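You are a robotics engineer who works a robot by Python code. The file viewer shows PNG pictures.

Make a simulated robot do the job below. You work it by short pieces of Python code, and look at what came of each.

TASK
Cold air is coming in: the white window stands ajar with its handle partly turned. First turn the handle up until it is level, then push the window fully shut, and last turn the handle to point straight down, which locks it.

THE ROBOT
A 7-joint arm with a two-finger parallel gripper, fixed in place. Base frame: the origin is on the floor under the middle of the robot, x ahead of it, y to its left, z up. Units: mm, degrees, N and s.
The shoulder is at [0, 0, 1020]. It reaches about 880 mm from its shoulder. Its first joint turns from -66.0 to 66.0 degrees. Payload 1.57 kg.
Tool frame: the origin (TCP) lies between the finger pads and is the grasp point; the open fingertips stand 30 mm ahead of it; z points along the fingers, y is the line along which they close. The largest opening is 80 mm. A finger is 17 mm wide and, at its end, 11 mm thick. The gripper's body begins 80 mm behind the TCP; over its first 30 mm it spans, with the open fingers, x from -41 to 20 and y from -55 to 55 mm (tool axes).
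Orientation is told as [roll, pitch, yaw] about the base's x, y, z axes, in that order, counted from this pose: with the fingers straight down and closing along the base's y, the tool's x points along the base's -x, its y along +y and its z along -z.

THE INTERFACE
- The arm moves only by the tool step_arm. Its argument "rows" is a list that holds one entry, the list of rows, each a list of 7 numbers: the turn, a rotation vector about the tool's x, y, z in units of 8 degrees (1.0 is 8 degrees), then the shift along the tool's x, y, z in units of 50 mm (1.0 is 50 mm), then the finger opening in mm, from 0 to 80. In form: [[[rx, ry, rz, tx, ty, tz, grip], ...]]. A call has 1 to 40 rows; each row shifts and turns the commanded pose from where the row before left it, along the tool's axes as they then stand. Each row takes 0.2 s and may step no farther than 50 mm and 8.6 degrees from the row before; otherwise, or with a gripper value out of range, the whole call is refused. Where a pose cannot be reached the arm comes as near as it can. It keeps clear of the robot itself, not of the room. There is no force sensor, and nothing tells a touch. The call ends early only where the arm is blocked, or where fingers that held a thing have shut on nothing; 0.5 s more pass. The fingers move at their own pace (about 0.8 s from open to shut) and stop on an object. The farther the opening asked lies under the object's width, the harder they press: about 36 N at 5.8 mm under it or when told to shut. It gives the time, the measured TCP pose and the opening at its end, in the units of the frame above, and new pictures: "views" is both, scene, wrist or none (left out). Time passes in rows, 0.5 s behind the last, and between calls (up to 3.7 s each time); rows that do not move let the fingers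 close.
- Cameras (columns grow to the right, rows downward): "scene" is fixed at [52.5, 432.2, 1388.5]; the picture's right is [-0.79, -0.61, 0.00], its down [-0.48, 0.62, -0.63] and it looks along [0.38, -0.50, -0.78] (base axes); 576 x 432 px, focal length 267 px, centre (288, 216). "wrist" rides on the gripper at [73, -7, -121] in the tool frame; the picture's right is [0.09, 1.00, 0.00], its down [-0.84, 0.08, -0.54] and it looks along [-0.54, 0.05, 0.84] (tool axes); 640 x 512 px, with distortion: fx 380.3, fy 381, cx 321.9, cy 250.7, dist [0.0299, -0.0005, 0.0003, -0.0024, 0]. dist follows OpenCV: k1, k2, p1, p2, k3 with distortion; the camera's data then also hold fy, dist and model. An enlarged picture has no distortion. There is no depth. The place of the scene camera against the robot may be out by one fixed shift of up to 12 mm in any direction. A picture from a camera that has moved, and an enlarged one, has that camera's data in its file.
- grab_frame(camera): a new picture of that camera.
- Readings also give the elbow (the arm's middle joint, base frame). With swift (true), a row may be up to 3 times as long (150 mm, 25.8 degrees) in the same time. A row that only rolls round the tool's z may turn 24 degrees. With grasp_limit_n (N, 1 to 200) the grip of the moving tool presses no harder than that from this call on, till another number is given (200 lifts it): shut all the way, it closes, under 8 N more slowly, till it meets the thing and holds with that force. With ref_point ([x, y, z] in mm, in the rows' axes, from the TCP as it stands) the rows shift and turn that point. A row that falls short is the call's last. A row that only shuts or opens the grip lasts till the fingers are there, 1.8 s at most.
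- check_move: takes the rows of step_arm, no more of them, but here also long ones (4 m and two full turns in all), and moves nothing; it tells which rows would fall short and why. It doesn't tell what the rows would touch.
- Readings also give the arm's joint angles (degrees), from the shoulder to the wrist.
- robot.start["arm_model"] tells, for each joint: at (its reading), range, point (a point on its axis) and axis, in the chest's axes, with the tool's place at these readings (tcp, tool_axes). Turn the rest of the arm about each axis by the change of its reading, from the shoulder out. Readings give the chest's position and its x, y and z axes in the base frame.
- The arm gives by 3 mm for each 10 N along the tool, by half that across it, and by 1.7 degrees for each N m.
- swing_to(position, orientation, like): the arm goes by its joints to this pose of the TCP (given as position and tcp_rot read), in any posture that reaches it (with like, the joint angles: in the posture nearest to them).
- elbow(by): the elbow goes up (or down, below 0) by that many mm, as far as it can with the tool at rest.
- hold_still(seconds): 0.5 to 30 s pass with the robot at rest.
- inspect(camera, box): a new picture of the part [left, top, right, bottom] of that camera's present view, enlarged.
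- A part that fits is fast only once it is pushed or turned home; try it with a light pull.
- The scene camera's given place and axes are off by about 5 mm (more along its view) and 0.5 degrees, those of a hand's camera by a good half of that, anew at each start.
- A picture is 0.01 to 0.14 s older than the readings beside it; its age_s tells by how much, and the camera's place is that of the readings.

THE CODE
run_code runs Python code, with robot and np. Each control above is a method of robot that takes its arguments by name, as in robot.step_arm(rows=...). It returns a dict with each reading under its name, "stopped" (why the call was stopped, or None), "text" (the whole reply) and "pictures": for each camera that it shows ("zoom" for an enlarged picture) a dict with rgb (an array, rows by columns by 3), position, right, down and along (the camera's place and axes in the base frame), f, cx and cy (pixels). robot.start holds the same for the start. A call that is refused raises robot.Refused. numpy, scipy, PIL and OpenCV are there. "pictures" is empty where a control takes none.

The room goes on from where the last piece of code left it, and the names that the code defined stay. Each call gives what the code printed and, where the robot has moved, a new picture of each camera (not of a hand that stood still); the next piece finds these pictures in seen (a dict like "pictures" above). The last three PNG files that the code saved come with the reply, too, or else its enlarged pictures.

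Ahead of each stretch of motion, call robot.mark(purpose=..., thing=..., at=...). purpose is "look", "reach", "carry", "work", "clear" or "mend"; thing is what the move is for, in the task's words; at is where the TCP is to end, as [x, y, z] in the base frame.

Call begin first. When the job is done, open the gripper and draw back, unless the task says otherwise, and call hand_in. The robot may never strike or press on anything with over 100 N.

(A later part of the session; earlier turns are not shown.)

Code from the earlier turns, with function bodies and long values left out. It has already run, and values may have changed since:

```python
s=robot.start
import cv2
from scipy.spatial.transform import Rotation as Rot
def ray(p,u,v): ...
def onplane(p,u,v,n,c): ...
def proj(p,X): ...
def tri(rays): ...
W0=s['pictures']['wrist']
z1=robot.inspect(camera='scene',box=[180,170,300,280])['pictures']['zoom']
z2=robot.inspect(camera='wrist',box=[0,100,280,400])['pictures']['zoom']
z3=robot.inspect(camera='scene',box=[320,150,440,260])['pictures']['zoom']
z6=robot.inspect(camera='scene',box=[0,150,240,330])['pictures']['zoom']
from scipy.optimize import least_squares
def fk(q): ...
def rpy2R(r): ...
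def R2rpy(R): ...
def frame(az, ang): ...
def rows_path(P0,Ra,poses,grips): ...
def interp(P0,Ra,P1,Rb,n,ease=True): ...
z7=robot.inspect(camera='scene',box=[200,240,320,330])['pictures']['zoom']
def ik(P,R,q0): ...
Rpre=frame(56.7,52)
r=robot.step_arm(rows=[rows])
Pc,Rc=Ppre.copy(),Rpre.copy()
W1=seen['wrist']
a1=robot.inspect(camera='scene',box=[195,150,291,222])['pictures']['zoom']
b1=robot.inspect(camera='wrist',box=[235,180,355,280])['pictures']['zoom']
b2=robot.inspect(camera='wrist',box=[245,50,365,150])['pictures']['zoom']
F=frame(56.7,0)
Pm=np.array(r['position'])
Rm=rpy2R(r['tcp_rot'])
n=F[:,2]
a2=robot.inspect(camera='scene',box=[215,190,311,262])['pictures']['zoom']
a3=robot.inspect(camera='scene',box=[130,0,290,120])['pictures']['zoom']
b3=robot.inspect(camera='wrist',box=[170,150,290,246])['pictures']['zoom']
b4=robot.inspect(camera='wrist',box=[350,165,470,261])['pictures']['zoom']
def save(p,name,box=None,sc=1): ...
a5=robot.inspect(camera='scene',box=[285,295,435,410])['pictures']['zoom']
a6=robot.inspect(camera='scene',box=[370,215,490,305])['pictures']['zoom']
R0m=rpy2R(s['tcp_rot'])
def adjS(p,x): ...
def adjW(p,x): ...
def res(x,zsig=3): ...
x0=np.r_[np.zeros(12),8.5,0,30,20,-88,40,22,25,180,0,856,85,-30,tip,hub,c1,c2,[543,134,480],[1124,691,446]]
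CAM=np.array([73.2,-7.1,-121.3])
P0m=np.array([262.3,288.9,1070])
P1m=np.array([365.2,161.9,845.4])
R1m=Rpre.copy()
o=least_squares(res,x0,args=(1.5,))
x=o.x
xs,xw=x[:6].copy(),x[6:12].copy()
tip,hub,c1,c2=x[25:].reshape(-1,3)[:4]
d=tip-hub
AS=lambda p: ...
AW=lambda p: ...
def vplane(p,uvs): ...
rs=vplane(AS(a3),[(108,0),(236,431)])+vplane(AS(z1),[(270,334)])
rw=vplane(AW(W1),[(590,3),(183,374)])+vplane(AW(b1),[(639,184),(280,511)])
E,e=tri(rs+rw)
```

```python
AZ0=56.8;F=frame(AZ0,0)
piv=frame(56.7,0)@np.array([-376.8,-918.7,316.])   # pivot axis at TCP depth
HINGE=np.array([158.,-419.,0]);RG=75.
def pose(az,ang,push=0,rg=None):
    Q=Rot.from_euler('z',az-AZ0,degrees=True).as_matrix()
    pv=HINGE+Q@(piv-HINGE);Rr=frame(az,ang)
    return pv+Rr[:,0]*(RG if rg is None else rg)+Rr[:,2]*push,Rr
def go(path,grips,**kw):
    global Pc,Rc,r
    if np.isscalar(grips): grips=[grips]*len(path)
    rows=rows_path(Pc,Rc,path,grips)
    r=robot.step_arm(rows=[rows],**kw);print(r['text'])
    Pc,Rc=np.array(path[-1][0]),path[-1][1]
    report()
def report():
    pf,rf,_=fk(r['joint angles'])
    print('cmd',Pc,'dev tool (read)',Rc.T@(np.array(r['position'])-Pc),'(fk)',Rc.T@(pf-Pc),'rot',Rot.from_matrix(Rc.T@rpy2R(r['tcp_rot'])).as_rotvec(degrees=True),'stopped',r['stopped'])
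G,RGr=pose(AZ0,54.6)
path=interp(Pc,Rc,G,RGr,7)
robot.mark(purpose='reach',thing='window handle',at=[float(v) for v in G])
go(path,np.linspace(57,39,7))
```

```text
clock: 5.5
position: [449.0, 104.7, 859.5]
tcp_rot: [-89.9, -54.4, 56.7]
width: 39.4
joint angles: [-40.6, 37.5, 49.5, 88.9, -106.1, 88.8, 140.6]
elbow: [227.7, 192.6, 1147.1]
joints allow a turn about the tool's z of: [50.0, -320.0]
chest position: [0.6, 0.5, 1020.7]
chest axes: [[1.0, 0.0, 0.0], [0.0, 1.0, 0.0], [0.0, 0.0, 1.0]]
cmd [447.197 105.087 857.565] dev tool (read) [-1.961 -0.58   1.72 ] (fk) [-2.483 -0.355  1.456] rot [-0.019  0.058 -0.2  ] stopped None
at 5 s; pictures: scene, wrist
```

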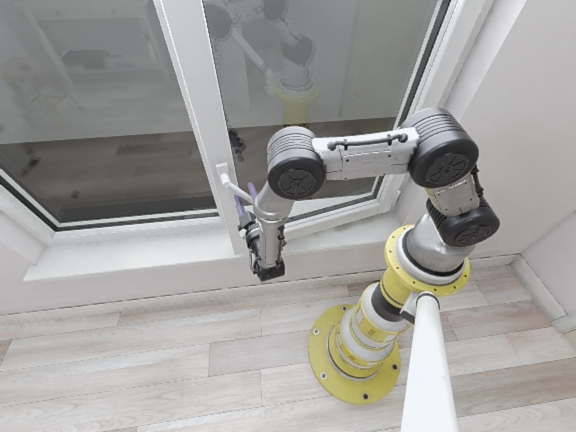

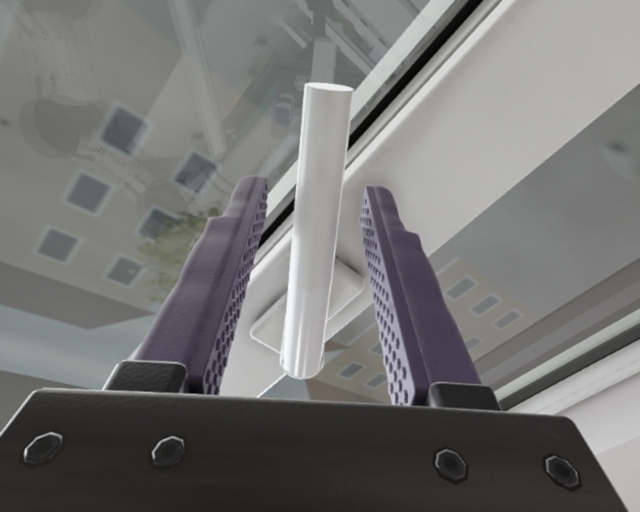

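```python
W2=seen['wrist'];S2=seen['scene']
def camTCP(p):
    B=np.stack([p['right'],p['down'],p['along']],1);B0=R1m.T@np.stack([W1['right'],W1['down'],W1['along']],1)
    Rr=Rot.from_matrix(B@B0.T).as_matrix();return p['position']-Rr@CAM,Rr
Pw,Rw=camTCP(W2);print(Pw,Rc.T@(Pw-Pc),Rot.from_matrix(Rc.T@Rw).as_rotvec(degrees=True))
d1=robot.inspect(camera='wrist',box=[220,250,390,386])['pictures']['zoom']
d2=robot.inspect(camera='wrist',box=[240,70,410,206])['pictures']['zoom']
print(proj(AW(d1),[hub,c1,c2]),proj(AW(d2),tip))
print(camTCP(d2)[0])
e1=robot.inspect(camera='scene',box=[195,150,291,222])['pictures']['zoom']
```

```text
[449.088 106.258 857.975] [-1.501  1.405  0.941] [-0.137  0.103 -0.275]
[[297.823 437.314]
 [109.582 313.318]
 [239.918 392.713]] [[319.01   64.963]]
[449.088 106.258 857.975]
at 5 s; pictures: 031_zoom.png, 032_zoom.png, 033_zoom.png
```

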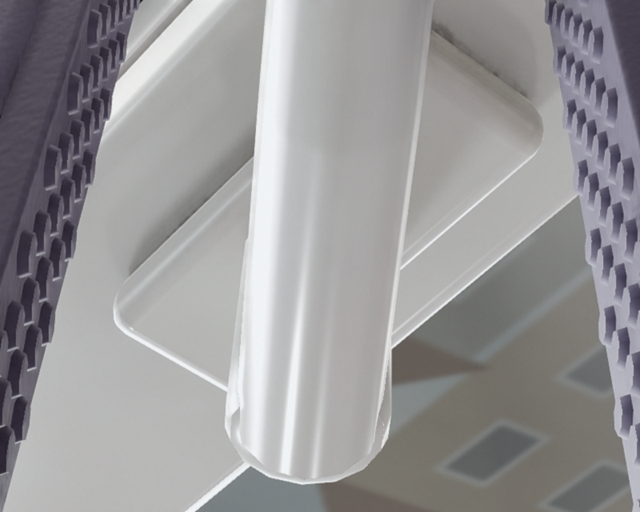

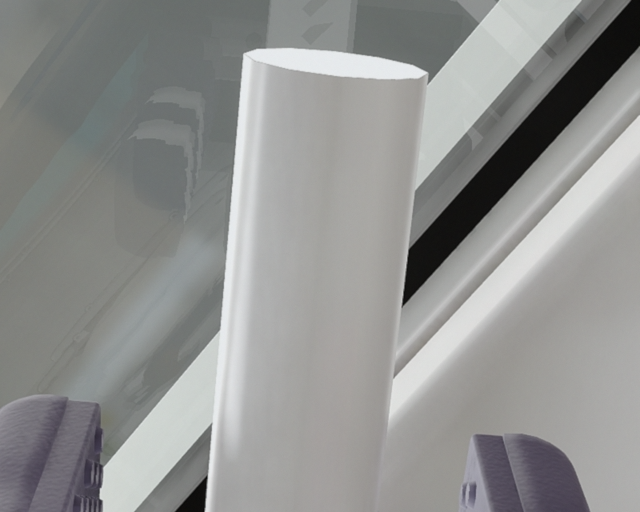

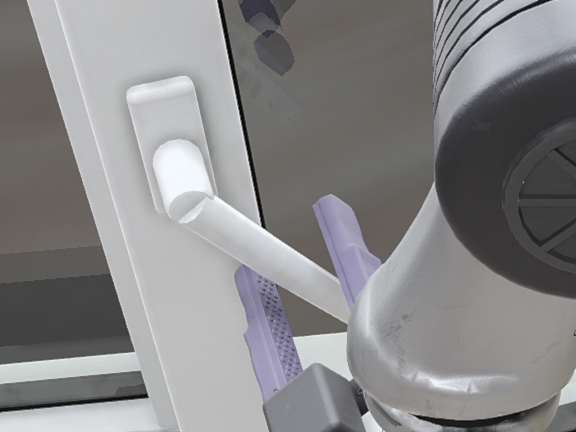

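```python
piv=piv+Rc[:,0]*1.0;RG=74.
print(pose(AZ0,54.6)[0]-Pc)
robot.mark(purpose='reach',thing='window handle',at=[float(v) for v in Pc])
go([(Pc,Rc)],0,grasp_limit_n=30)
```

```text
[ 0.  0. -0.]
clock: 6.5
position: [449.1, 105.0, 859.1]
tcp_rot: [-89.8, -54.6, 56.9]
width: 16.6
joint angles: [-40.6, 37.5, 49.6, 88.9, -106.3, 88.8, 140.9]
elbow: [227.7, 192.6, 1147.1]
joints allow a turn about the tool's z of: [50.0, -320.0]
chest position: [0.6, 0.6, 1020.7]
chest axes: [[1.0, 0.0, 0.0], [0.0, 1.0, -0.0001], [0.0, 0.0001, 1.0]]
cmd [447.197 105.087 857.565] dev tool (read) [-1.812 -0.099  1.64 ] (fk) [-2.251  0.123  1.305] rot [-0.282 -0.058 -0.   ] stopped None
at 7 s; pictures: scene, wrist
```

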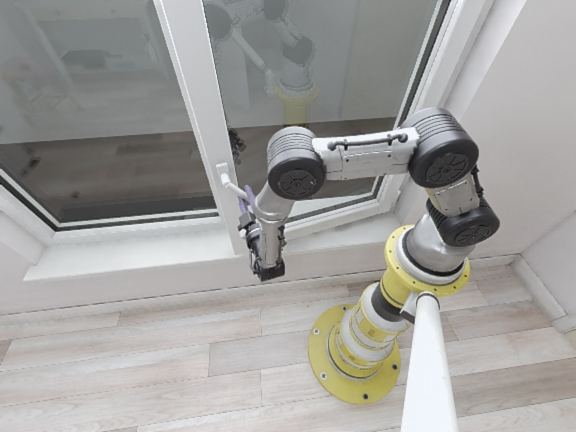

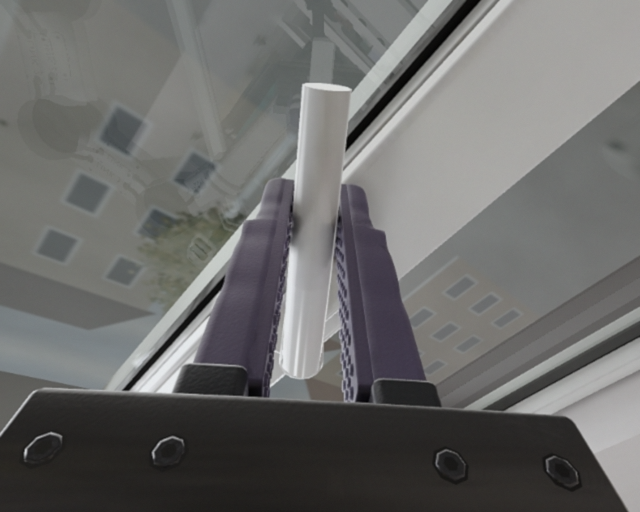

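```python
def ease(n):
    t=np.arange(1,n+1)/n;return 0.5*t+0.25*(1-np.cos(np.pi*t))
path=[pose(AZ0,54.6*(1-t)) for t in ease(13)]
print(robot.check_move(rows=[rows_path(Pc,Rc,path,[0]*len(path))])['text'])
robot.mark(purpose='work',thing='window handle',at=[float(v) for v in path[-1][0]])
go(path,0)
```

```text
every row is in reach
clock: 9.4
position: [431.0, 83.3, 907.0]
tcp_rot: [-88.7, -1.2, 57.6]
width: 18.7
joint angles: [-39.5, 30.8, 43.1, 104.7, -108.1, 88.2, 89.9]
elbow: [215.9, 177.8, 1201.4]
joints allow a turn about the tool's z of: [90.0, -260.0]
chest position: [1.0, 0.7, 1020.7]
chest axes: [[1.0, 0.0, -0.0005], [0.0, 1.0, -0.0002], [0.0005, 0.0002, 1.0]]
cmd [430.15   79.036 917.885] dev tool (read) [-4.034 10.885 -1.624] (fk) [-3.201 10.346 -1.762] rot [-1.308 -0.814  1.191] stopped None
at 9 s; pictures: scene, wrist
```

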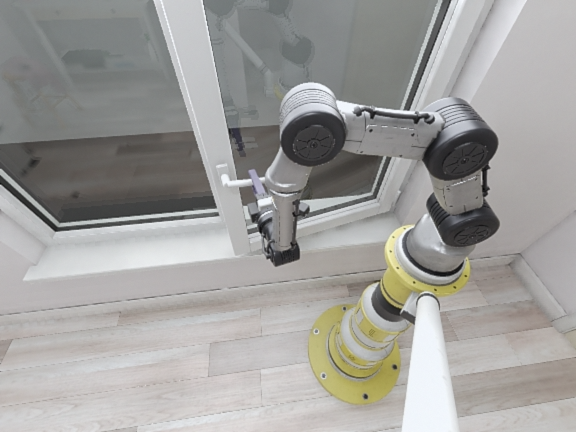

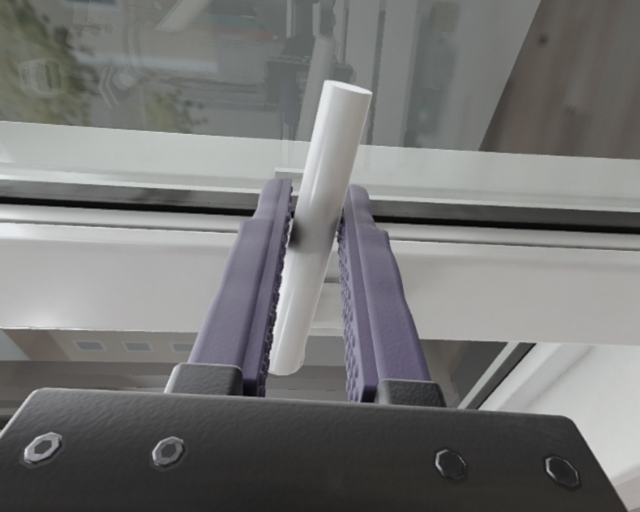

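```python
W3=seen['wrist']
Pw,Rw=camTCP(W3);print(Pw,Rc.T@(Pw-Pc),Rot.from_matrix(Rc.T@Rw).as_rotvec(degrees=True))
d1=robot.inspect(camera='wrist',box=[220,250,390,386])['pictures']['zoom']
d2=robot.inspect(camera='wrist',box=[240,70,410,206])['pictures']['zoom']
print(proj(AW(d1),[hub,c1,c2]))
e1=robot.inspect(camera='scene',box=[195,150,291,222])['pictures']['zoom']
```

```text
[431.823  83.292 906.443] [-4.478 11.442 -0.93 ] [-1.594 -0.735  1.008]
[[221.333 399.751]
 [ 17.969 124.376]
 [ 24.251 259.05 ]]
at 9 s; pictures: 039_zoom.png, 040_zoom.png, 041_zoom.png
```

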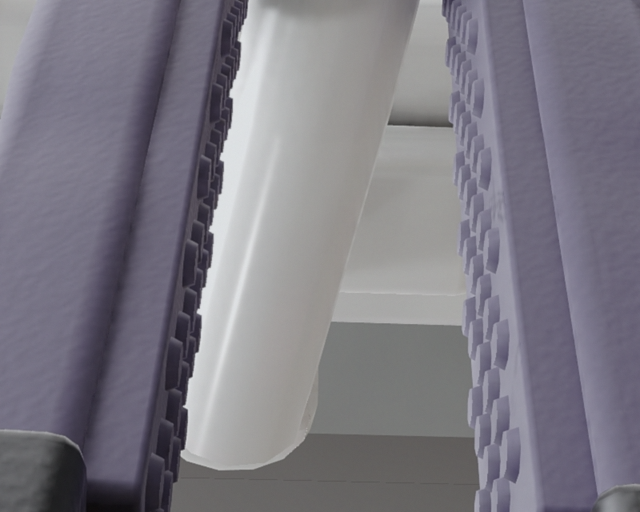

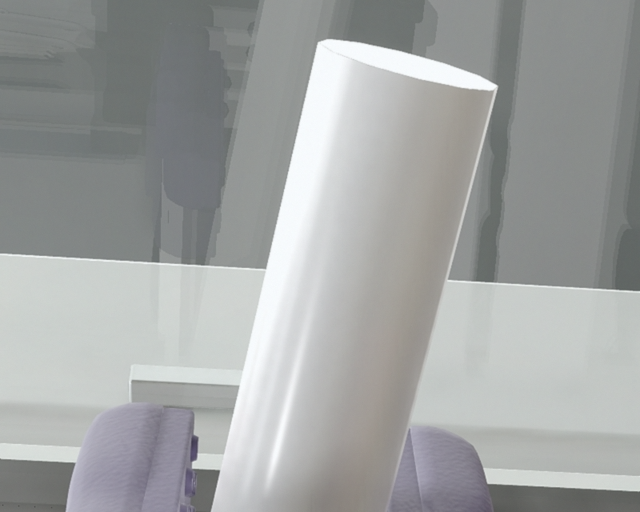

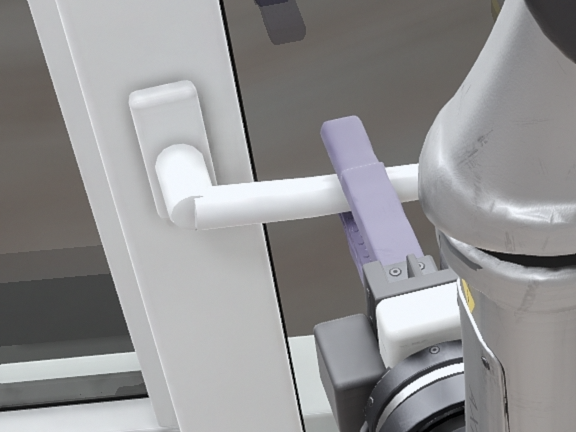

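```python
def lever_angle(pa,ua,pb,ub,az,ca,cb):
    Fz=frame(az,0);nn=Fz[:,2]
    A=onplane(pa,*ua,nn,ca);B=onplane(pb,*ub,nn,cb);d=B-A
    return np.degrees(np.arctan2(-d[2],d@Fz[:,0])).round(2),Fz.T@A,Fz.T@B
print(lever_angle(AW(d1),(243,420),AW(d2),(407,65),57,320,323))
print(lever_angle(AS(e1),(200,209),AS(e1),(417,181),57,323,323))
print(onplane(AS(e1),190,211,[0,0,1],918.7),onplane(AS(a1),188,206,[0,0,1],918.7))
```

```text
(np.float64(7.94), array([-376.067, -915.869,  320.   ]), array([-255.956, -899.123,  323.   ]))
(np.float64(8.11), array([-371.541, -915.233,  323.   ]), array([-277.899, -901.896,  323.   ]))
[472.656 141.189 918.7  ] [475.362 139.205 918.7  ]
at 9 s; pictures: none, as the robot has not moved
```

```python
Pl,Rl=pose(AZ0,0)
path=interp(Pc,Rc,Pl+[0,0,10.],Rl,3)
robot.mark(purpose='work',thing='window handle',at=[float(v) for v in Pl])
go(path,0)
d1=robot.inspect(camera='wrist',box=[220,250,390,386])['pictures']['zoom']
d2=robot.inspect(camera='wrist',box=[240,70,410,206])['pictures']['zoom']
e1=robot.inspect(camera='scene',box=[195,150,291,222])['pictures']['zoom']
```

```text
clock: 10.3
position: [430.2, 80.8, 915.2]
tcp_rot: [-88.3, -0.5, 57.5]
width: 17.1
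joint angles: [-39.4, 29.3, 42.7, 105.9, -108.0, 87.7, 88.5]
elbow: [211.4, 174.2, 1209.2]
joints allow a turn about the tool's z of: [90.0, -260.0]
chest position: [1.0, 0.8, 1020.7]
chest axes: [[1.0, 0.0, -0.0005], [0.0, 1.0, -0.0003], [0.0005, 0.0003, 1.0]]
cmd [430.15   79.036 927.885] dev tool (read) [-1.504 12.685 -0.924] (fk) [-0.917 12.427 -1.717] rot [-1.703 -0.707  0.49 ] stopped None
at 10 s; pictures: scene, wrist, 043_zoom.png, 044_zoom.png, 045_zoom.png
```

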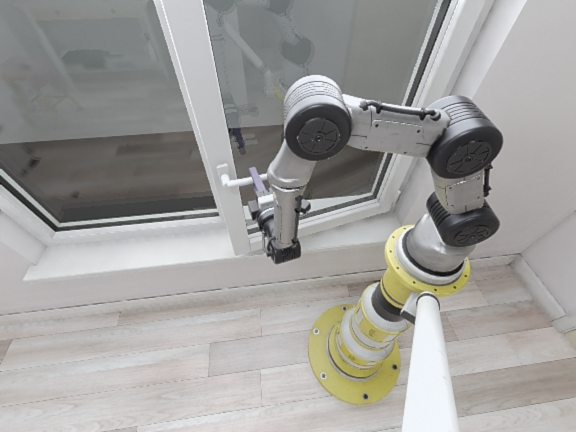

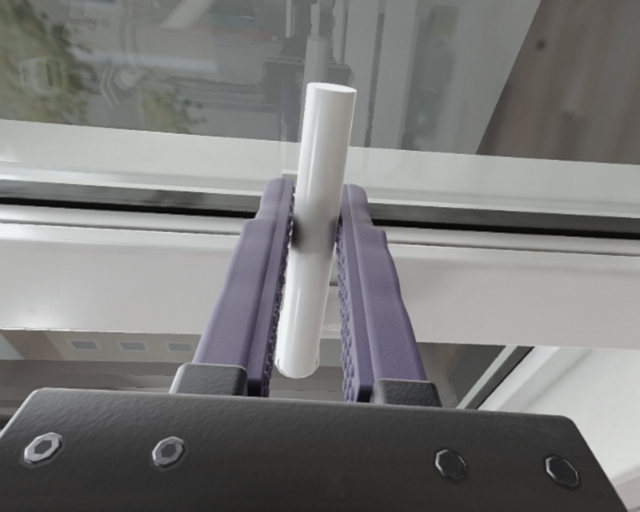

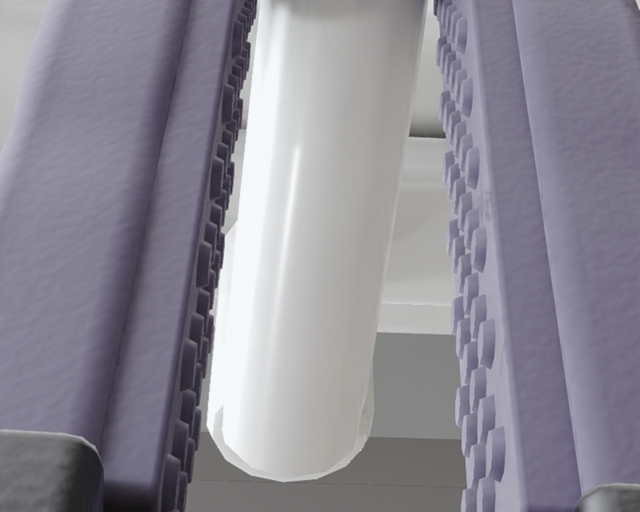

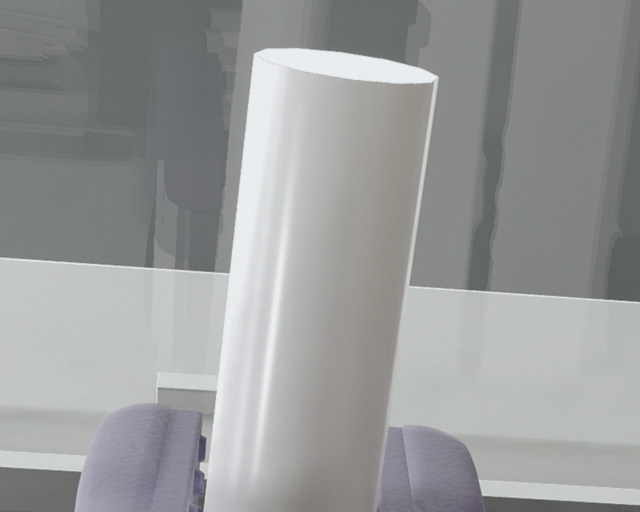

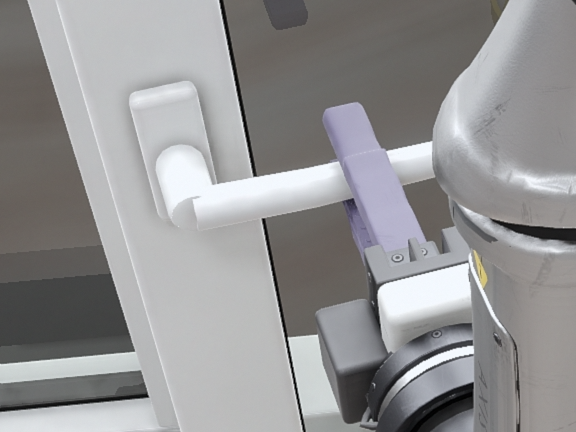

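```python
print(lever_angle(AW(d1),(290,425),AW(d2),(345,66),57.1,317,320))
print(lever_angle(AS(e1),(215,206),AS(e1),(432,162),57.1,320,320))
print(onplane(AS(e1),190,212,[0,0,1],918.7))
Pw,Rw=camTCP(d1);print(Pw,Rc.T@(Pw-Pc),Rot.from_matrix(Rc.T@Rw).as_rotvec(degrees=True))
e2=robot.inspect(camera='scene',box=[170,180,290,270])['pictures']['zoom']
```

```text
(np.float64(2.11), array([-368.488, -916.152,  317.   ]), array([-251.554, -911.846,  320.   ]))
(np.float64(2.57), array([-364.895, -918.321,  320.   ]), array([-270.794, -914.1  ,  320.   ]))
[472.231 141.654 918.7  ]
[429.72   80.31  913.366] [-0.831 14.519 -1.057] [-1.854 -0.763  0.288]
at 10 s; pictures: 047_zoom.png
```

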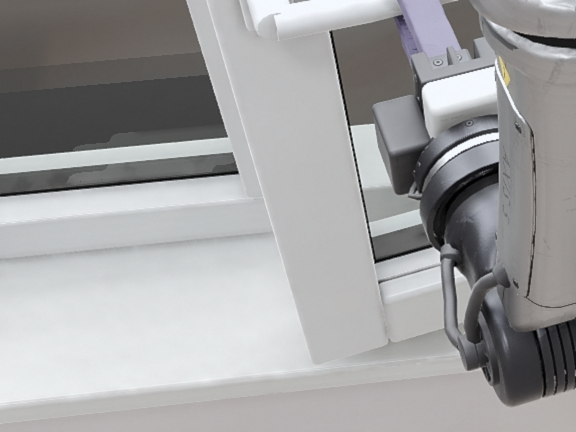

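```python
robot.mark(purpose='work',thing='window handle',at=[float(v) for v in Pl])
go([(Pl+[0,0,13.5],Rl)],0)
e0=robot.inspect(camera='scene',box=[195,150,291,222])['pictures']['zoom']
path=[]
for t in ease(13):
    p_,r_=pose(AZ0+(45.3-AZ0)*t,0)
    path.append((p_+[0,0,13.5*max(0,1-t/0.5)],r_))
print(robot.check_move(rows=[rows_path(Pc,Rc,path,[0]*len(path))])['text'])
robot.mark(purpose='work',thing='window',at=[float(v) for v in path[-1][0]])
go(path,0)
e1=robot.inspect(camera='scene',box=[175,110,271,182])['pictures']['zoom']
e2=robot.inspect(camera='scene',box=[170,170,290,260])['pictures']['zoom']
```

```text
clock: 10.8
position: [428.5, 81.4, 917.9]
tcp_rot: [-88.1, 0.2, 57.5]
width: 16.6
joint angles: [-39.5, 28.9, 42.5, 106.3, -108.0, 87.4, 87.6]
elbow: [213.5, 176.9, 1214.0]
joints allow a turn about the tool's z of: [90.0, -260.0]
chest position: [1.1, 0.7, 1020.7]
chest axes: [[1.0, 0.0, -0.0005], [0.0, 1.0, -0.0003], [0.0005, 0.0003, 1.0]]
cmd [430.15   79.036 931.385] dev tool (read) [-1.075 13.485 -2.675] (fk) [-1.11  14.146 -2.406] rot [-1.899 -0.697 -0.212] stopped None
every row is in reach
clock: 13.7
position: [526.1, 16.0, 917.5]
tcp_rot: [-89.9, -0.4, 45.7]
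width: 16.6
joint angles: [-24.9, 38.4, 35.0, 90.9, -110.0, 84.5, 75.7]
elbow: [271.8, 124.9, 1189.2]
joints allow a turn about the tool's z of: [100.0, -250.0]
chest position: [0.7, 0.6, 1020.7]
chest axes: [[1.0, 0.0, -0.0001], [0.0, 1.0, -0.0001], [0.0001, 0.0001, 1.0]]
cmd [523.979  14.78  917.885] dev tool (read) [-2.359  0.385  0.649] (fk) [-2.98  -0.413  0.605] rot [-0.101 -0.4    0.4  ] stopped None
at 14 s; pictures: scene, wrist, 049_zoom.png, 052_zoom.png, 053_zoom.png
```

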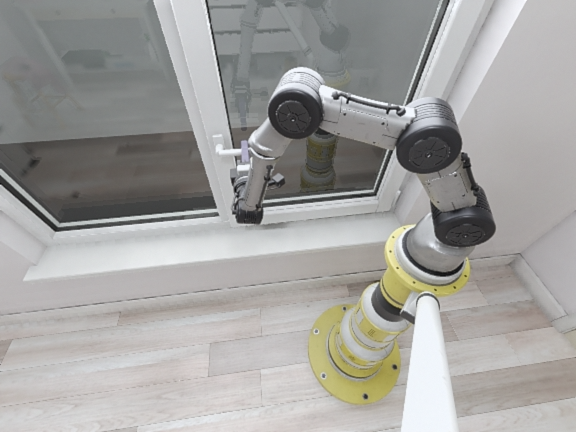

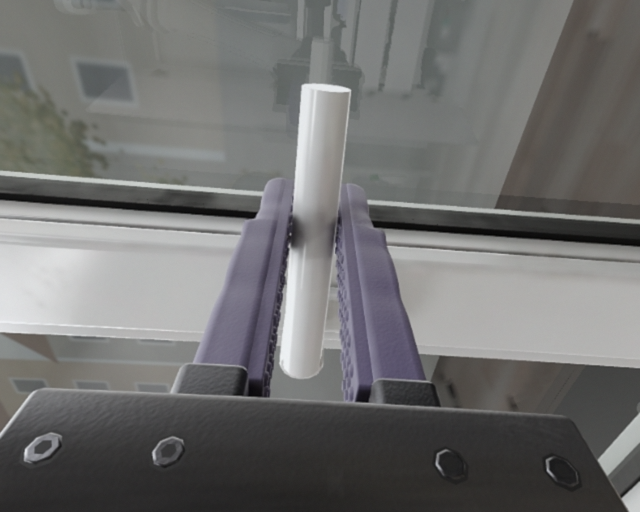

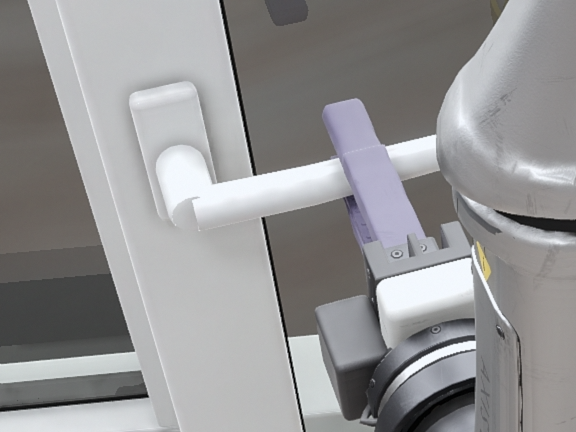

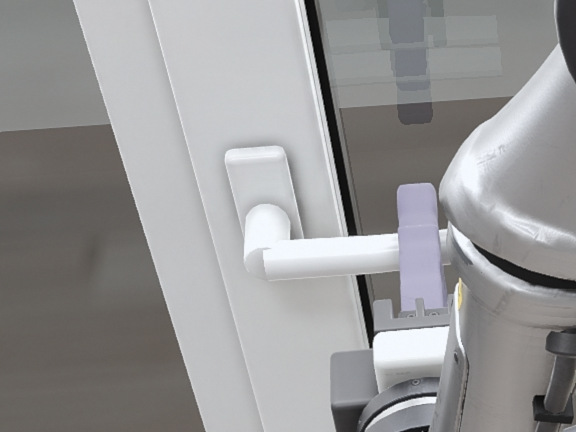

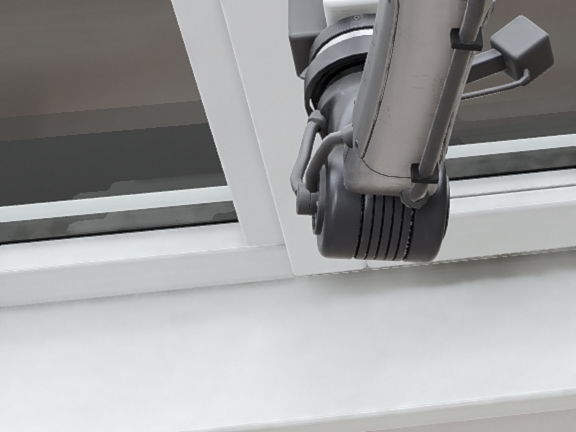

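```python
print(lever_angle(AS(e0),(215,206),AS(e0),(436,154),57.1,320,320))
e3=robot.inspect(camera='scene',box=[300,160,420,250])['pictures']['zoom']
zc=520
A=onplane(AS(e2),295,275,[0,0,1],zc);B=onplane(AS(z3),325,238,[0,0,1],zc);d=A-B;print(A,B,np.degrees(np.arctan2(d[1],d[0])))
for ln in [[(e2,(0,245)),(e2,(238,222))],[(z6,(135,197)),(e2,(238,222))],[(z6,(113,231)),(z3,(340,242))]]:
    pts=np.array([onplane(AS(p),*uv,[0,0,1],500) for p,uv in ln]);dd=pts[1]-pts[0];print('wall',np.degrees(np.arctan(dd[1]/dd[0])))
H=onplane(AS(e1),264,262,[0,0,1],918.7);print(H,Rc.T@(H-Pc))
Pw,Rw=camTCP(seen['wrist']);print(Pw,Rc.T@(Pw-Pc))
W4=seen['wrist'];S4=seen['scene'];e1a=e1
```

```text
(np.float64(0.13), array([-364.812, -918.383,  320.   ]), array([-268.68, -918.17,  320.  ]))
[632.707  56.538 520.   ] [ 164.057 -416.204  520.   ] 45.24912584343983
wall 44.848415558942804
wall 44.84273005838274
wall 44.81446961564064
[579.619  66.336 918.7  ] [-75.783  -0.815   3.284]
[526.467  15.984 915.603] [-2.607  2.282  0.921]
at 14 s; pictures: 055_zoom.png
```

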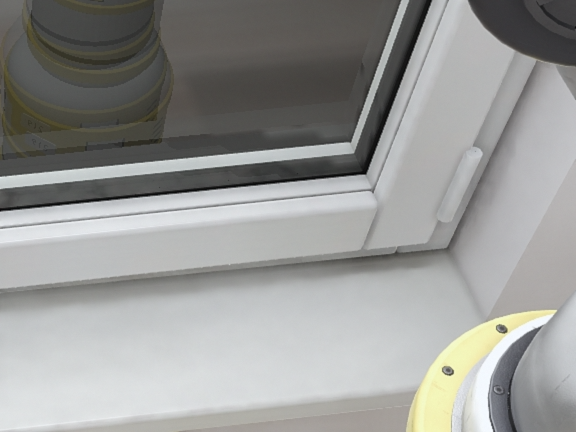

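```python
AZC=44.85
p_,r_=pose(AZC,0,push=5.5)
path=interp(Pc,Rc,p_,r_,3,ease=False)
robot.mark(purpose='work',thing='window',at=[float(v) for v in pose(AZC,0)[0]])
go(path,0)
e1=robot.inspect(camera='scene',box=[175,110,271,182])['pictures']['zoom']
e2=robot.inspect(camera='scene',box=[170,170,290,260])['pictures']['zoom']
```

```text
clock: 14.6
position: [530.0, 12.4, 918.4]
tcp_rot: [-89.8, -0.4, 45.3]
width: 16.6
joint angles: [-24.2, 38.8, 34.7, 90.3, -110.2, 84.0, 75.2]
elbow: [274.4, 124.1, 1189.1]
joints allow a turn about the tool's z of: [100.0, -250.0]
chest position: [0.5, 0.7, 1020.7]
chest axes: [[1.0, 0.0, 0.0], [0.0, 1.0, -0.0002], [0.0, 0.0002, 1.0]]
cmd [531.253   7.993 917.885] dev tool (read) [-2.22  -0.515 -4.009] (fk) [-2.636  0.755 -3.487] rot [-0.202 -0.451  0.399] stopped None
at 15 s; pictures: scene, wrist, 057_zoom.png, 058_zoom.png
```

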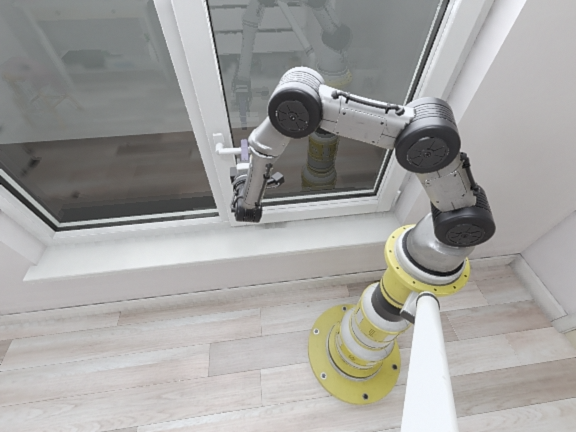

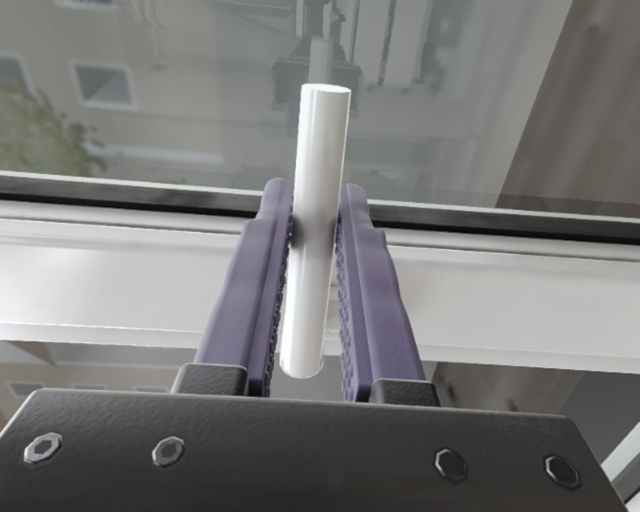

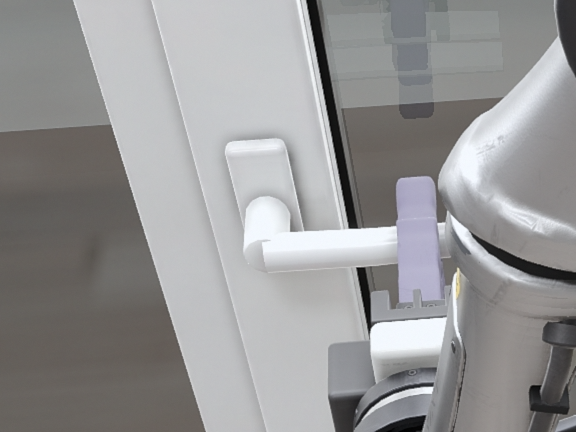

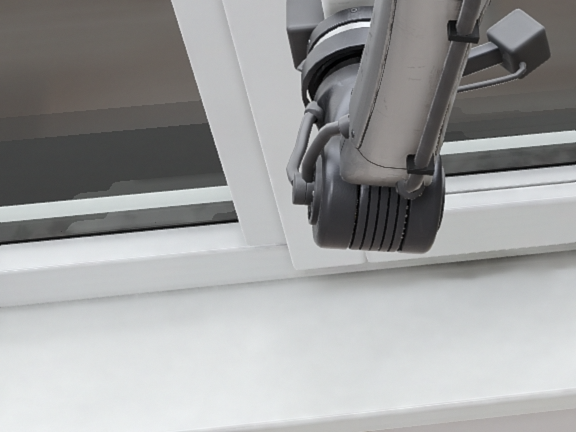

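```python
e1b=e1
def shift(a,b,box):
    l,t,rr,bb=box
    A=cv2.cvtColor(np.asarray(a['rgb']).astype(np.uint8),cv2.COLOR_RGB2GRAY).astype(np.float32);B=cv2.cvtColor(np.asarray(b['rgb']).astype(np.uint8),cv2.COLOR_RGB2GRAY).astype(np.float32)
    m=cv2.matchTemplate(B[t-20:bb+20,l-20:rr+20],A[t:bb,l:rr],cv2.TM_CCOEFF_NORMED);j,i=np.unravel_index(m.argmax(),m.shape)
    sp=lambda a_,b_,c_:0.5*(a_-c_)/(a_-2*b_+c_)
    return round(float(i-20+sp(*m[j,i-1:i+2])),2),round(float(j-20+sp(*m[j-1:j+2,i])),2),round(float(m.max()),2)
print('before',shift(e1a,e1b,(210,125,310,200)))
p_,r_=pose(AZC,0,push=9.5)
go(interp(Pc,Rc,p_,r_,2,ease=False),0)
e1=robot.inspect(camera='scene',box=[175,110,271,182])['pictures']['zoom']
e2=robot.inspect(camera='scene',box=[170,170,290,260])['pictures']['zoom']
print('now',shift(e1b,e1,(210,120,310,195)))
```

```text
before (0.11, -7.61, 0.98)
clock: 15.2
position: [530.1, 12.4, 918.4]
tcp_rot: [-89.8, -0.3, 45.3]
width: 16.7
joint angles: [-24.2, 38.7, 34.7, 90.4, -110.3, 84.0, 75.2]
elbow: [275.0, 123.4, 1187.7]
joints allow a turn about the tool's z of: [100.0, -250.0]
chest position: [0.3, 0.8, 1020.7]
chest axes: [[1.0, 0.0, 0.0003], [0.0, 1.0, -0.0003], [-0.0003, 0.0003, 1.0]]
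cmd [534.074   5.157 917.885] dev tool (read) [-2.291 -0.515 -7.938] (fk) [-2.73   0.13  -7.593] rot [-0.201 -0.451  0.299] stopped None
now (-0.09, 0.08, 0.99)
at 15 s; pictures: scene, wrist, 061_zoom.png, 062_zoom.png
```

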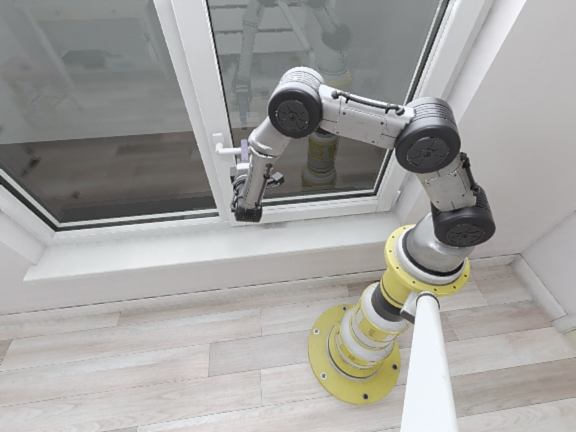

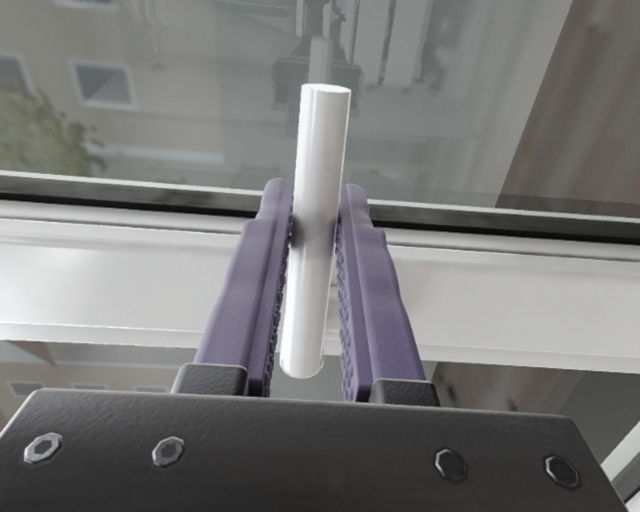

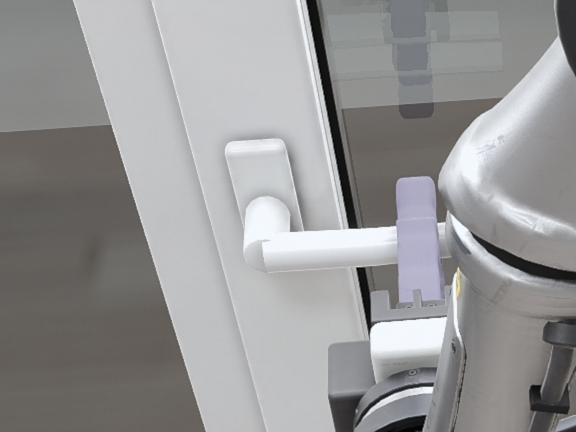

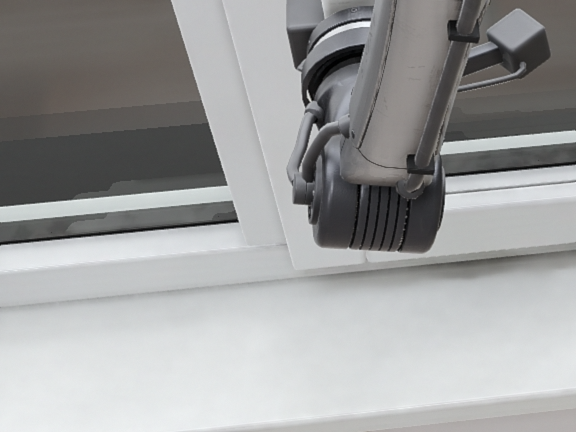

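```python
LEFT=-frame(AZC,0)[:,0]
def dpose(a,lead=None):
    push=np.interp(a,[0,20,60,90],[9.5,6,5,2])
    if lead is None: lead=np.interp(a,[0,15,60,90],[0,9,9,7])
    p_,r_=pose(AZC,a,push=push)
    return p_+LEFT*1.2*min(1,a/20)+r_[:,1]*lead,r_
pa=[dpose(30*t) for t in ease(8)];pb=[dpose(30+60*t) for t in ease(13)]
print(robot.check_move(rows=[rows_path(Pc,Rc,pa+pb,[0]*21)])['text'])
robot.mark(purpose='work',thing='window handle',at=[float(v) for v in dpose(90,0)[0]])
go(pa,0)
lag=Rc.T@(np.array(r['position'])-Pc)
if r['stopped'] is None and abs(lag[1])<17:
    go(pb,0)
d1=robot.inspect(camera='wrist',box=[220,250,390,386])['pictures']['zoom']
d2=robot.inspect(camera='wrist',box=[240,70,410,206])['pictures']['zoom']
e1=robot.inspect(camera='scene',box=[175,110,271,182])['pictures']['zoom']
```

```text
every row is in reach
clock: 17.1
position: [536.8, 17.3, 885.3]
tcp_rot: [-91.7, -29.5, 44.4]
width: 17.1
joint angles: [-24.7, 45.4, 35.0, 84.0, -108.6, 86.4, 104.7]
elbow: [288.5, 131.7, 1153.6]
joints allow a turn about the tool's z of: [70.0, -280.0]
chest position: [-1.0, 0.5, 1019.5]
chest axes: [[1.0, 0.0, 0.0008], [0.0, 1.0, 0.0001], [-0.0008, -0.0001, 1.0]]
cmd [542.499  18.827 873.091] dev tool (read) [ -1.673 -13.132  -2.937] (fk) [ -2.585 -13.255  -2.169] rot [ 1.923  0.383 -0.506] stopped None
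clock: 20.0
position: [579.0, 59.4, 845.7]
tcp_rot: [-98.8, -88.2, 51.9]
width: 17.2
joint angles: [-27.3, 54.1, 36.9, 64.2, -104.4, 83.7, 154.3]
elbow: [297.8, 153.6, 1098.1]
joints allow a turn about the tool's z of: [20.0, -330.0]
chest position: [-0.9, 0.2, 1019.5]
chest axes: [[1.0, 0.0, 0.0006], [0.0, 1.0, 0.0004], [-0.0006, -0.0004, 1.0]]
cmd [587.061  68.446 843.885] dev tool (read) [ -1.815 -12.094   0.728] (fk) [ -1.907 -12.167   0.714] rot [ 1.75  -0.248 -1.783] stopped None
at 20 s; pictures: scene, wrist, 067_zoom.png, 068_zoom.png, 069_zoom.png
```

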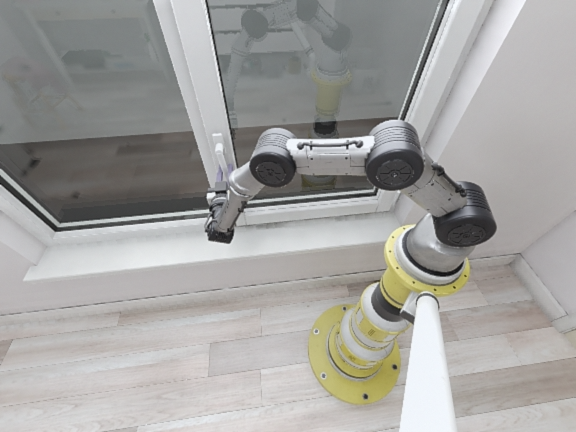

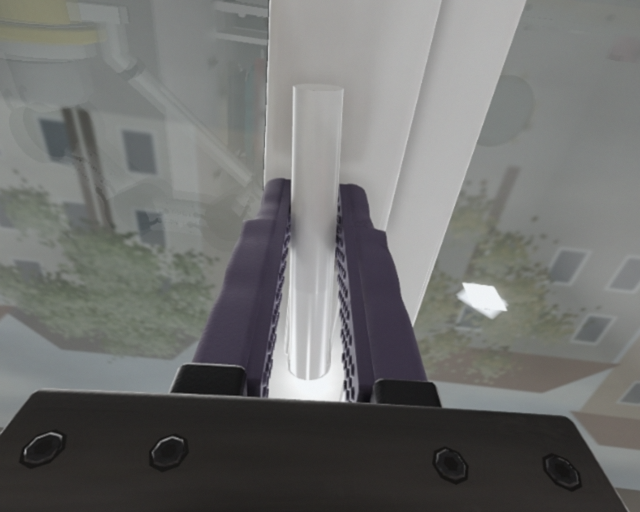

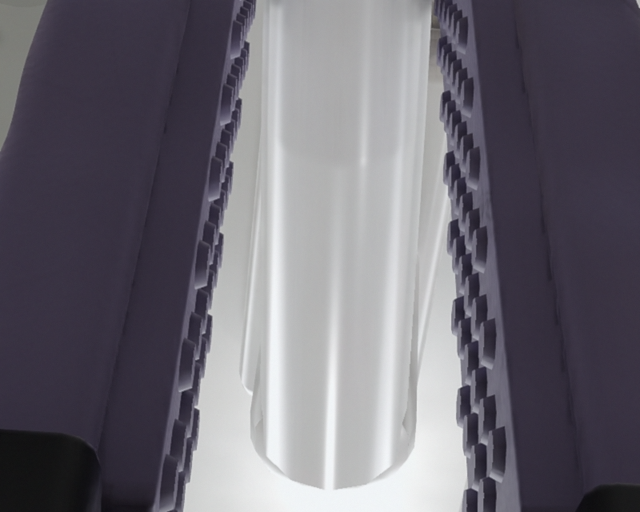

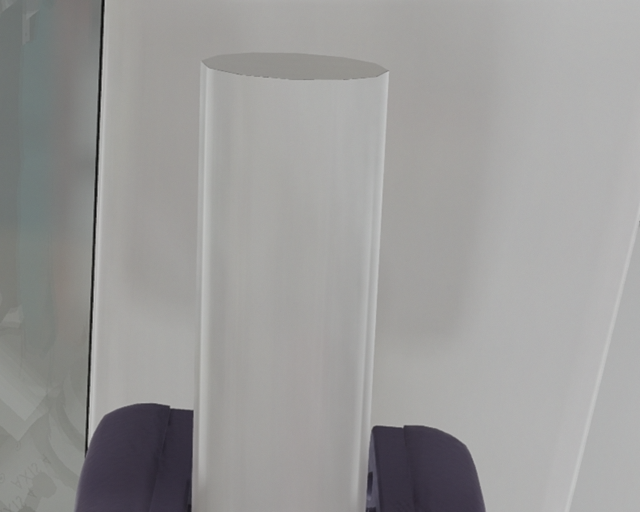

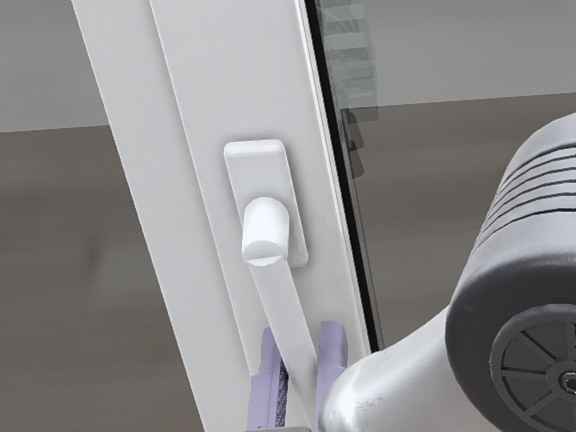

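```python
nn=frame(AZC,0)[:,2];cH=onplane(AS(e1),263,254,[0,0,1],918.7)@nn;print(cH)
print(lever_angle(AW(d1),(333,430),AW(d2),(295,66),AZC,cH,cH+3))
print(lever_angle(AS(e1),(268,264),AS(e1),(298,355),AZC,cH+3,cH+3))
print('stile edges',lever_angle(AW(d2),(87,450),AW(d2),(105,0),AZC,cH+47,cH+47)[0],lever_angle(AW(d2),(567,511),AW(d2),(639,215),AZC,cH+45,cH+45)[0])
print(shift(e1b,e1,(210,120,310,195)))
```

```text
368.3522669456847
(np.float64(85.31), array([-457.701, -915.305,  368.352]), array([-448.005, -797.214,  371.352]))
(np.float64(86.29), array([-457.205, -910.542,  371.352]), array([-453.532, -853.932,  371.352]))
stile edges 89.78 89.76
(-1.23, 1.03, 0.97)
at 20 s; pictures: none, as the robot has not moved
```

```python
p_,r_=dpose(91.5,11.2)
robot.mark(purpose='work',thing='window handle',at=[float(v) for v in dpose(90,0)[0]])
go(interp(Pc,Rc,p_+nn*2,r_,2,ease=False),0)
d1=robot.inspect(camera='wrist',box=[220,250,390,386])['pictures']['zoom']
d2=robot.inspect(camera='wrist',box=[240,70,410,206])['pictures']['zoom']
e1=robot.inspect(camera='scene',box=[175,110,271,182])['pictures']['zoom']
print(shift(e1b,e1,(210,120,310,195)))
```

```text
clock: 20.7
position: [583.3, 62.6, 846.4]
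tcp_rot: [123.4, -89.7, -170.5]
width: 16.7
joint angles: [-27.4, 54.8, 36.5, 63.0, -104.0, 83.6, 155.3]
elbow: [298.7, 153.2, 1093.0]
joints allow a turn about the tool's z of: [20.0, -330.0]
chest position: [-1.0, 0.2, 1019.5]
chest axes: [[1.0, 0.0, 0.0008], [0.0, 1.0, 0.0003], [-0.0008, -0.0003, 1.0]]
cmd [592.82   71.353 844.203] dev tool (read) [ -2.534 -12.86   -0.508] (fk) [ -1.454 -14.034  -0.595] rot [ 1.948 -0.195 -1.252] stopped None
(-1.33, 1.06, 0.97)
at 21 s; pictures: scene, wrist, 072_zoom.png, 073_zoom.png, 074_zoom.png
```

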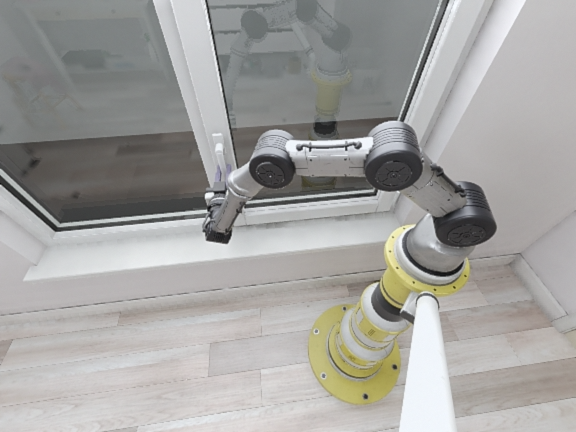

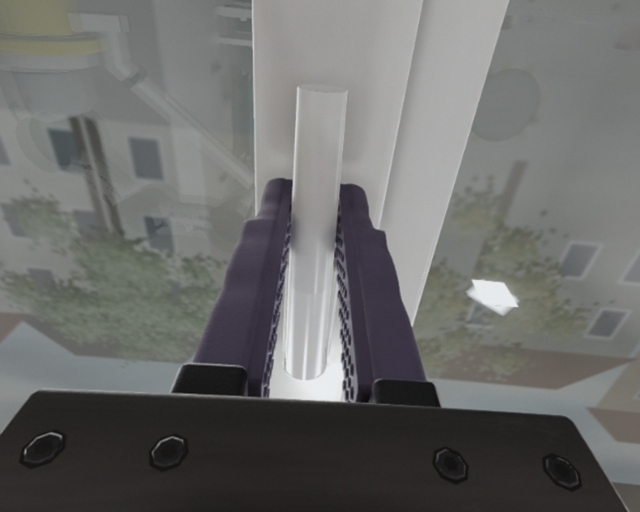

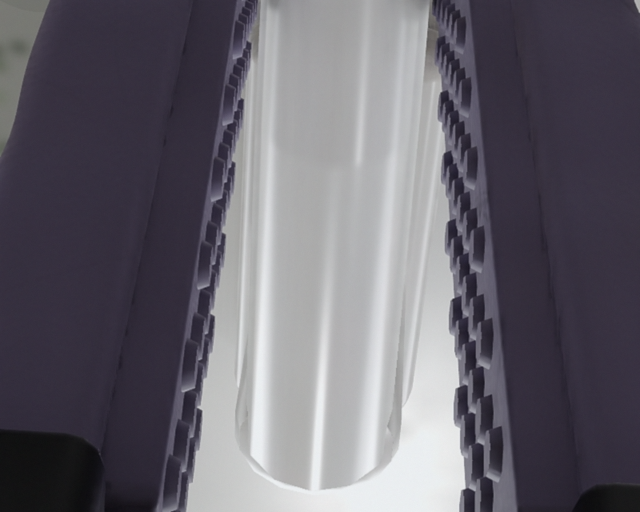

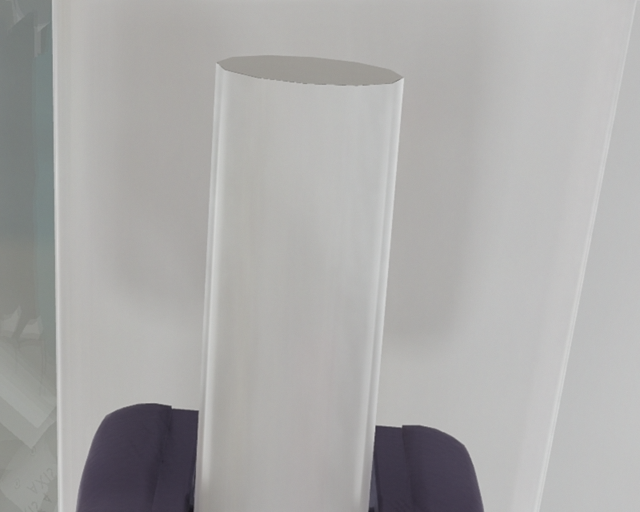

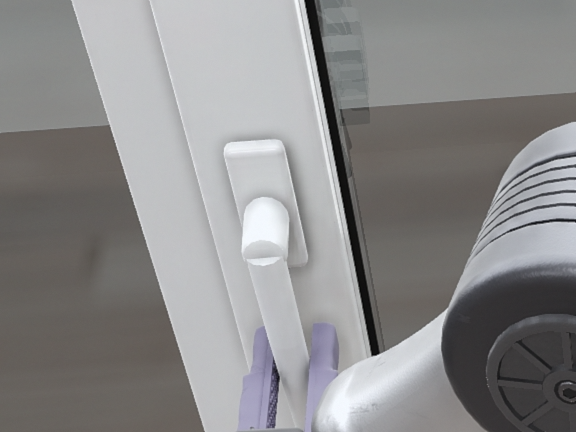

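```python
print(lever_angle(AW(d1),(319,432),AW(d2),(310,70),AZC,cH,cH+3))
print(lever_angle(AS(e1),(267,264),AS(e1),(290,355),AZC,cH+3,cH+3))
print('stile edges',lever_angle(AW(d2),(57,500),AW(d2),(52,0),AZC,cH+47,cH+47)[0],lever_angle(AW(d2),(538,511),AW(d2),(636,5),AZC,cH+45,cH+45)[0])
print('fixed frame',shift(e1b,e1,(70,90,140,160)))
def edge(p,row,l,rr):
    g=np.asarray(p['rgb']).astype(float).mean(2);out=[]
    for y in range(row-8,row+9):
        o_=int(round((y-row)*0.27));v=np.abs(np.diff(g[y,l+o_:rr+o_]));i=v.argmax();w=v[max(i-1,0):i+2];out.append(l+o_+(np.arange(max(i-1,0),max(i-1,0)+len(w))*w).sum()/w.sum())
    return round(float(np.mean(out)),2)
for p in (e1a,e1b,e1): print(edge(p,60,75,105),edge(p,60,150,185),edge(p,60,305,323))
```

```text
(np.float64(88.72), array([-459.121, -915.064,  368.352]), array([-456.455, -795.328,  371.352]))
(np.float64(89.74), array([-457.69 , -910.572,  371.352]), array([-457.436, -854.335,  371.352]))
stile edges 89.82 89.89
fixed frame (-1.02, 1.56, 0.99)
90.45 163.29 314.39
90.6 166.46 316.46
88.79 164.61 314.81
at 21 s; pictures: none, as the robot has not moved
```

```python
Rr=frame(AZC,89.7)
Pr=np.array(r['position'])-[0.5,0,1.2]
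Pend=Pr-nn*130
path=interp(Pc,Rc,Pr,Rr,2,ease=False)+[(Pr,Rr)]+interp(Pr,Rr,Pend,Rr,8)
gr=[0,45,55]+list(np.linspace(62,80,8))
print(robot.check_move(rows=[rows_path(Pc,Rc,path,gr)])['text'])
robot.mark(purpose='clear',thing='window handle',at=[float(v) for v in Pend])
go(path,gr)
d1=robot.inspect(camera='wrist',box=[170,50,470,290])['pictures']['zoom']
e1=robot.inspect(camera='scene',box=[175,110,271,182])['pictures']['zoom']
e2=robot.inspect(camera='scene',box=[160,115,400,295])['pictures']['zoom']
print(shift(e1b,e1,(210,120,310,195)),shift(e1b,e1,(70,90,140,160)))
print(edge(e1,60,75,105),edge(e1,60,150,185),edge(e1,60,305,323))
```

```text
every row is in reach
clock: 23.5
position: [490.4, 154.3, 845.2]
tcp_rot: [-101.9, -89.8, 56.9]
width: 78.0
joint angles: [-42.9, 50.2, 40.9, 67.9, -92.0, 89.3, 158.8]
elbow: [240.0, 219.2, 1105.5]
joints allow a turn about the tool's z of: [20.0, -330.0]
chest position: [-0.2, -0.6, 1020.0]
chest axes: [[1.0, 0.0, 0.0], [0.0, 1.0, 0.0], [0.0, 0.0, 1.0]]
cmd [491.117 154.764 845.2  ] dev tool (read) [ 0.004 -0.836 -0.177] (fk) [-0.293  0.187 -0.047] rot [-0.15  -0.042  0.104] stopped None
(-0.21, 0.28, 0.98) (-0.04, 0.65, 1.0)
90.2 166.11 316.16
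at 24 s; pictures: scene, wrist, 078_zoom.png, 079_zoom.png, 080_zoom.png
```

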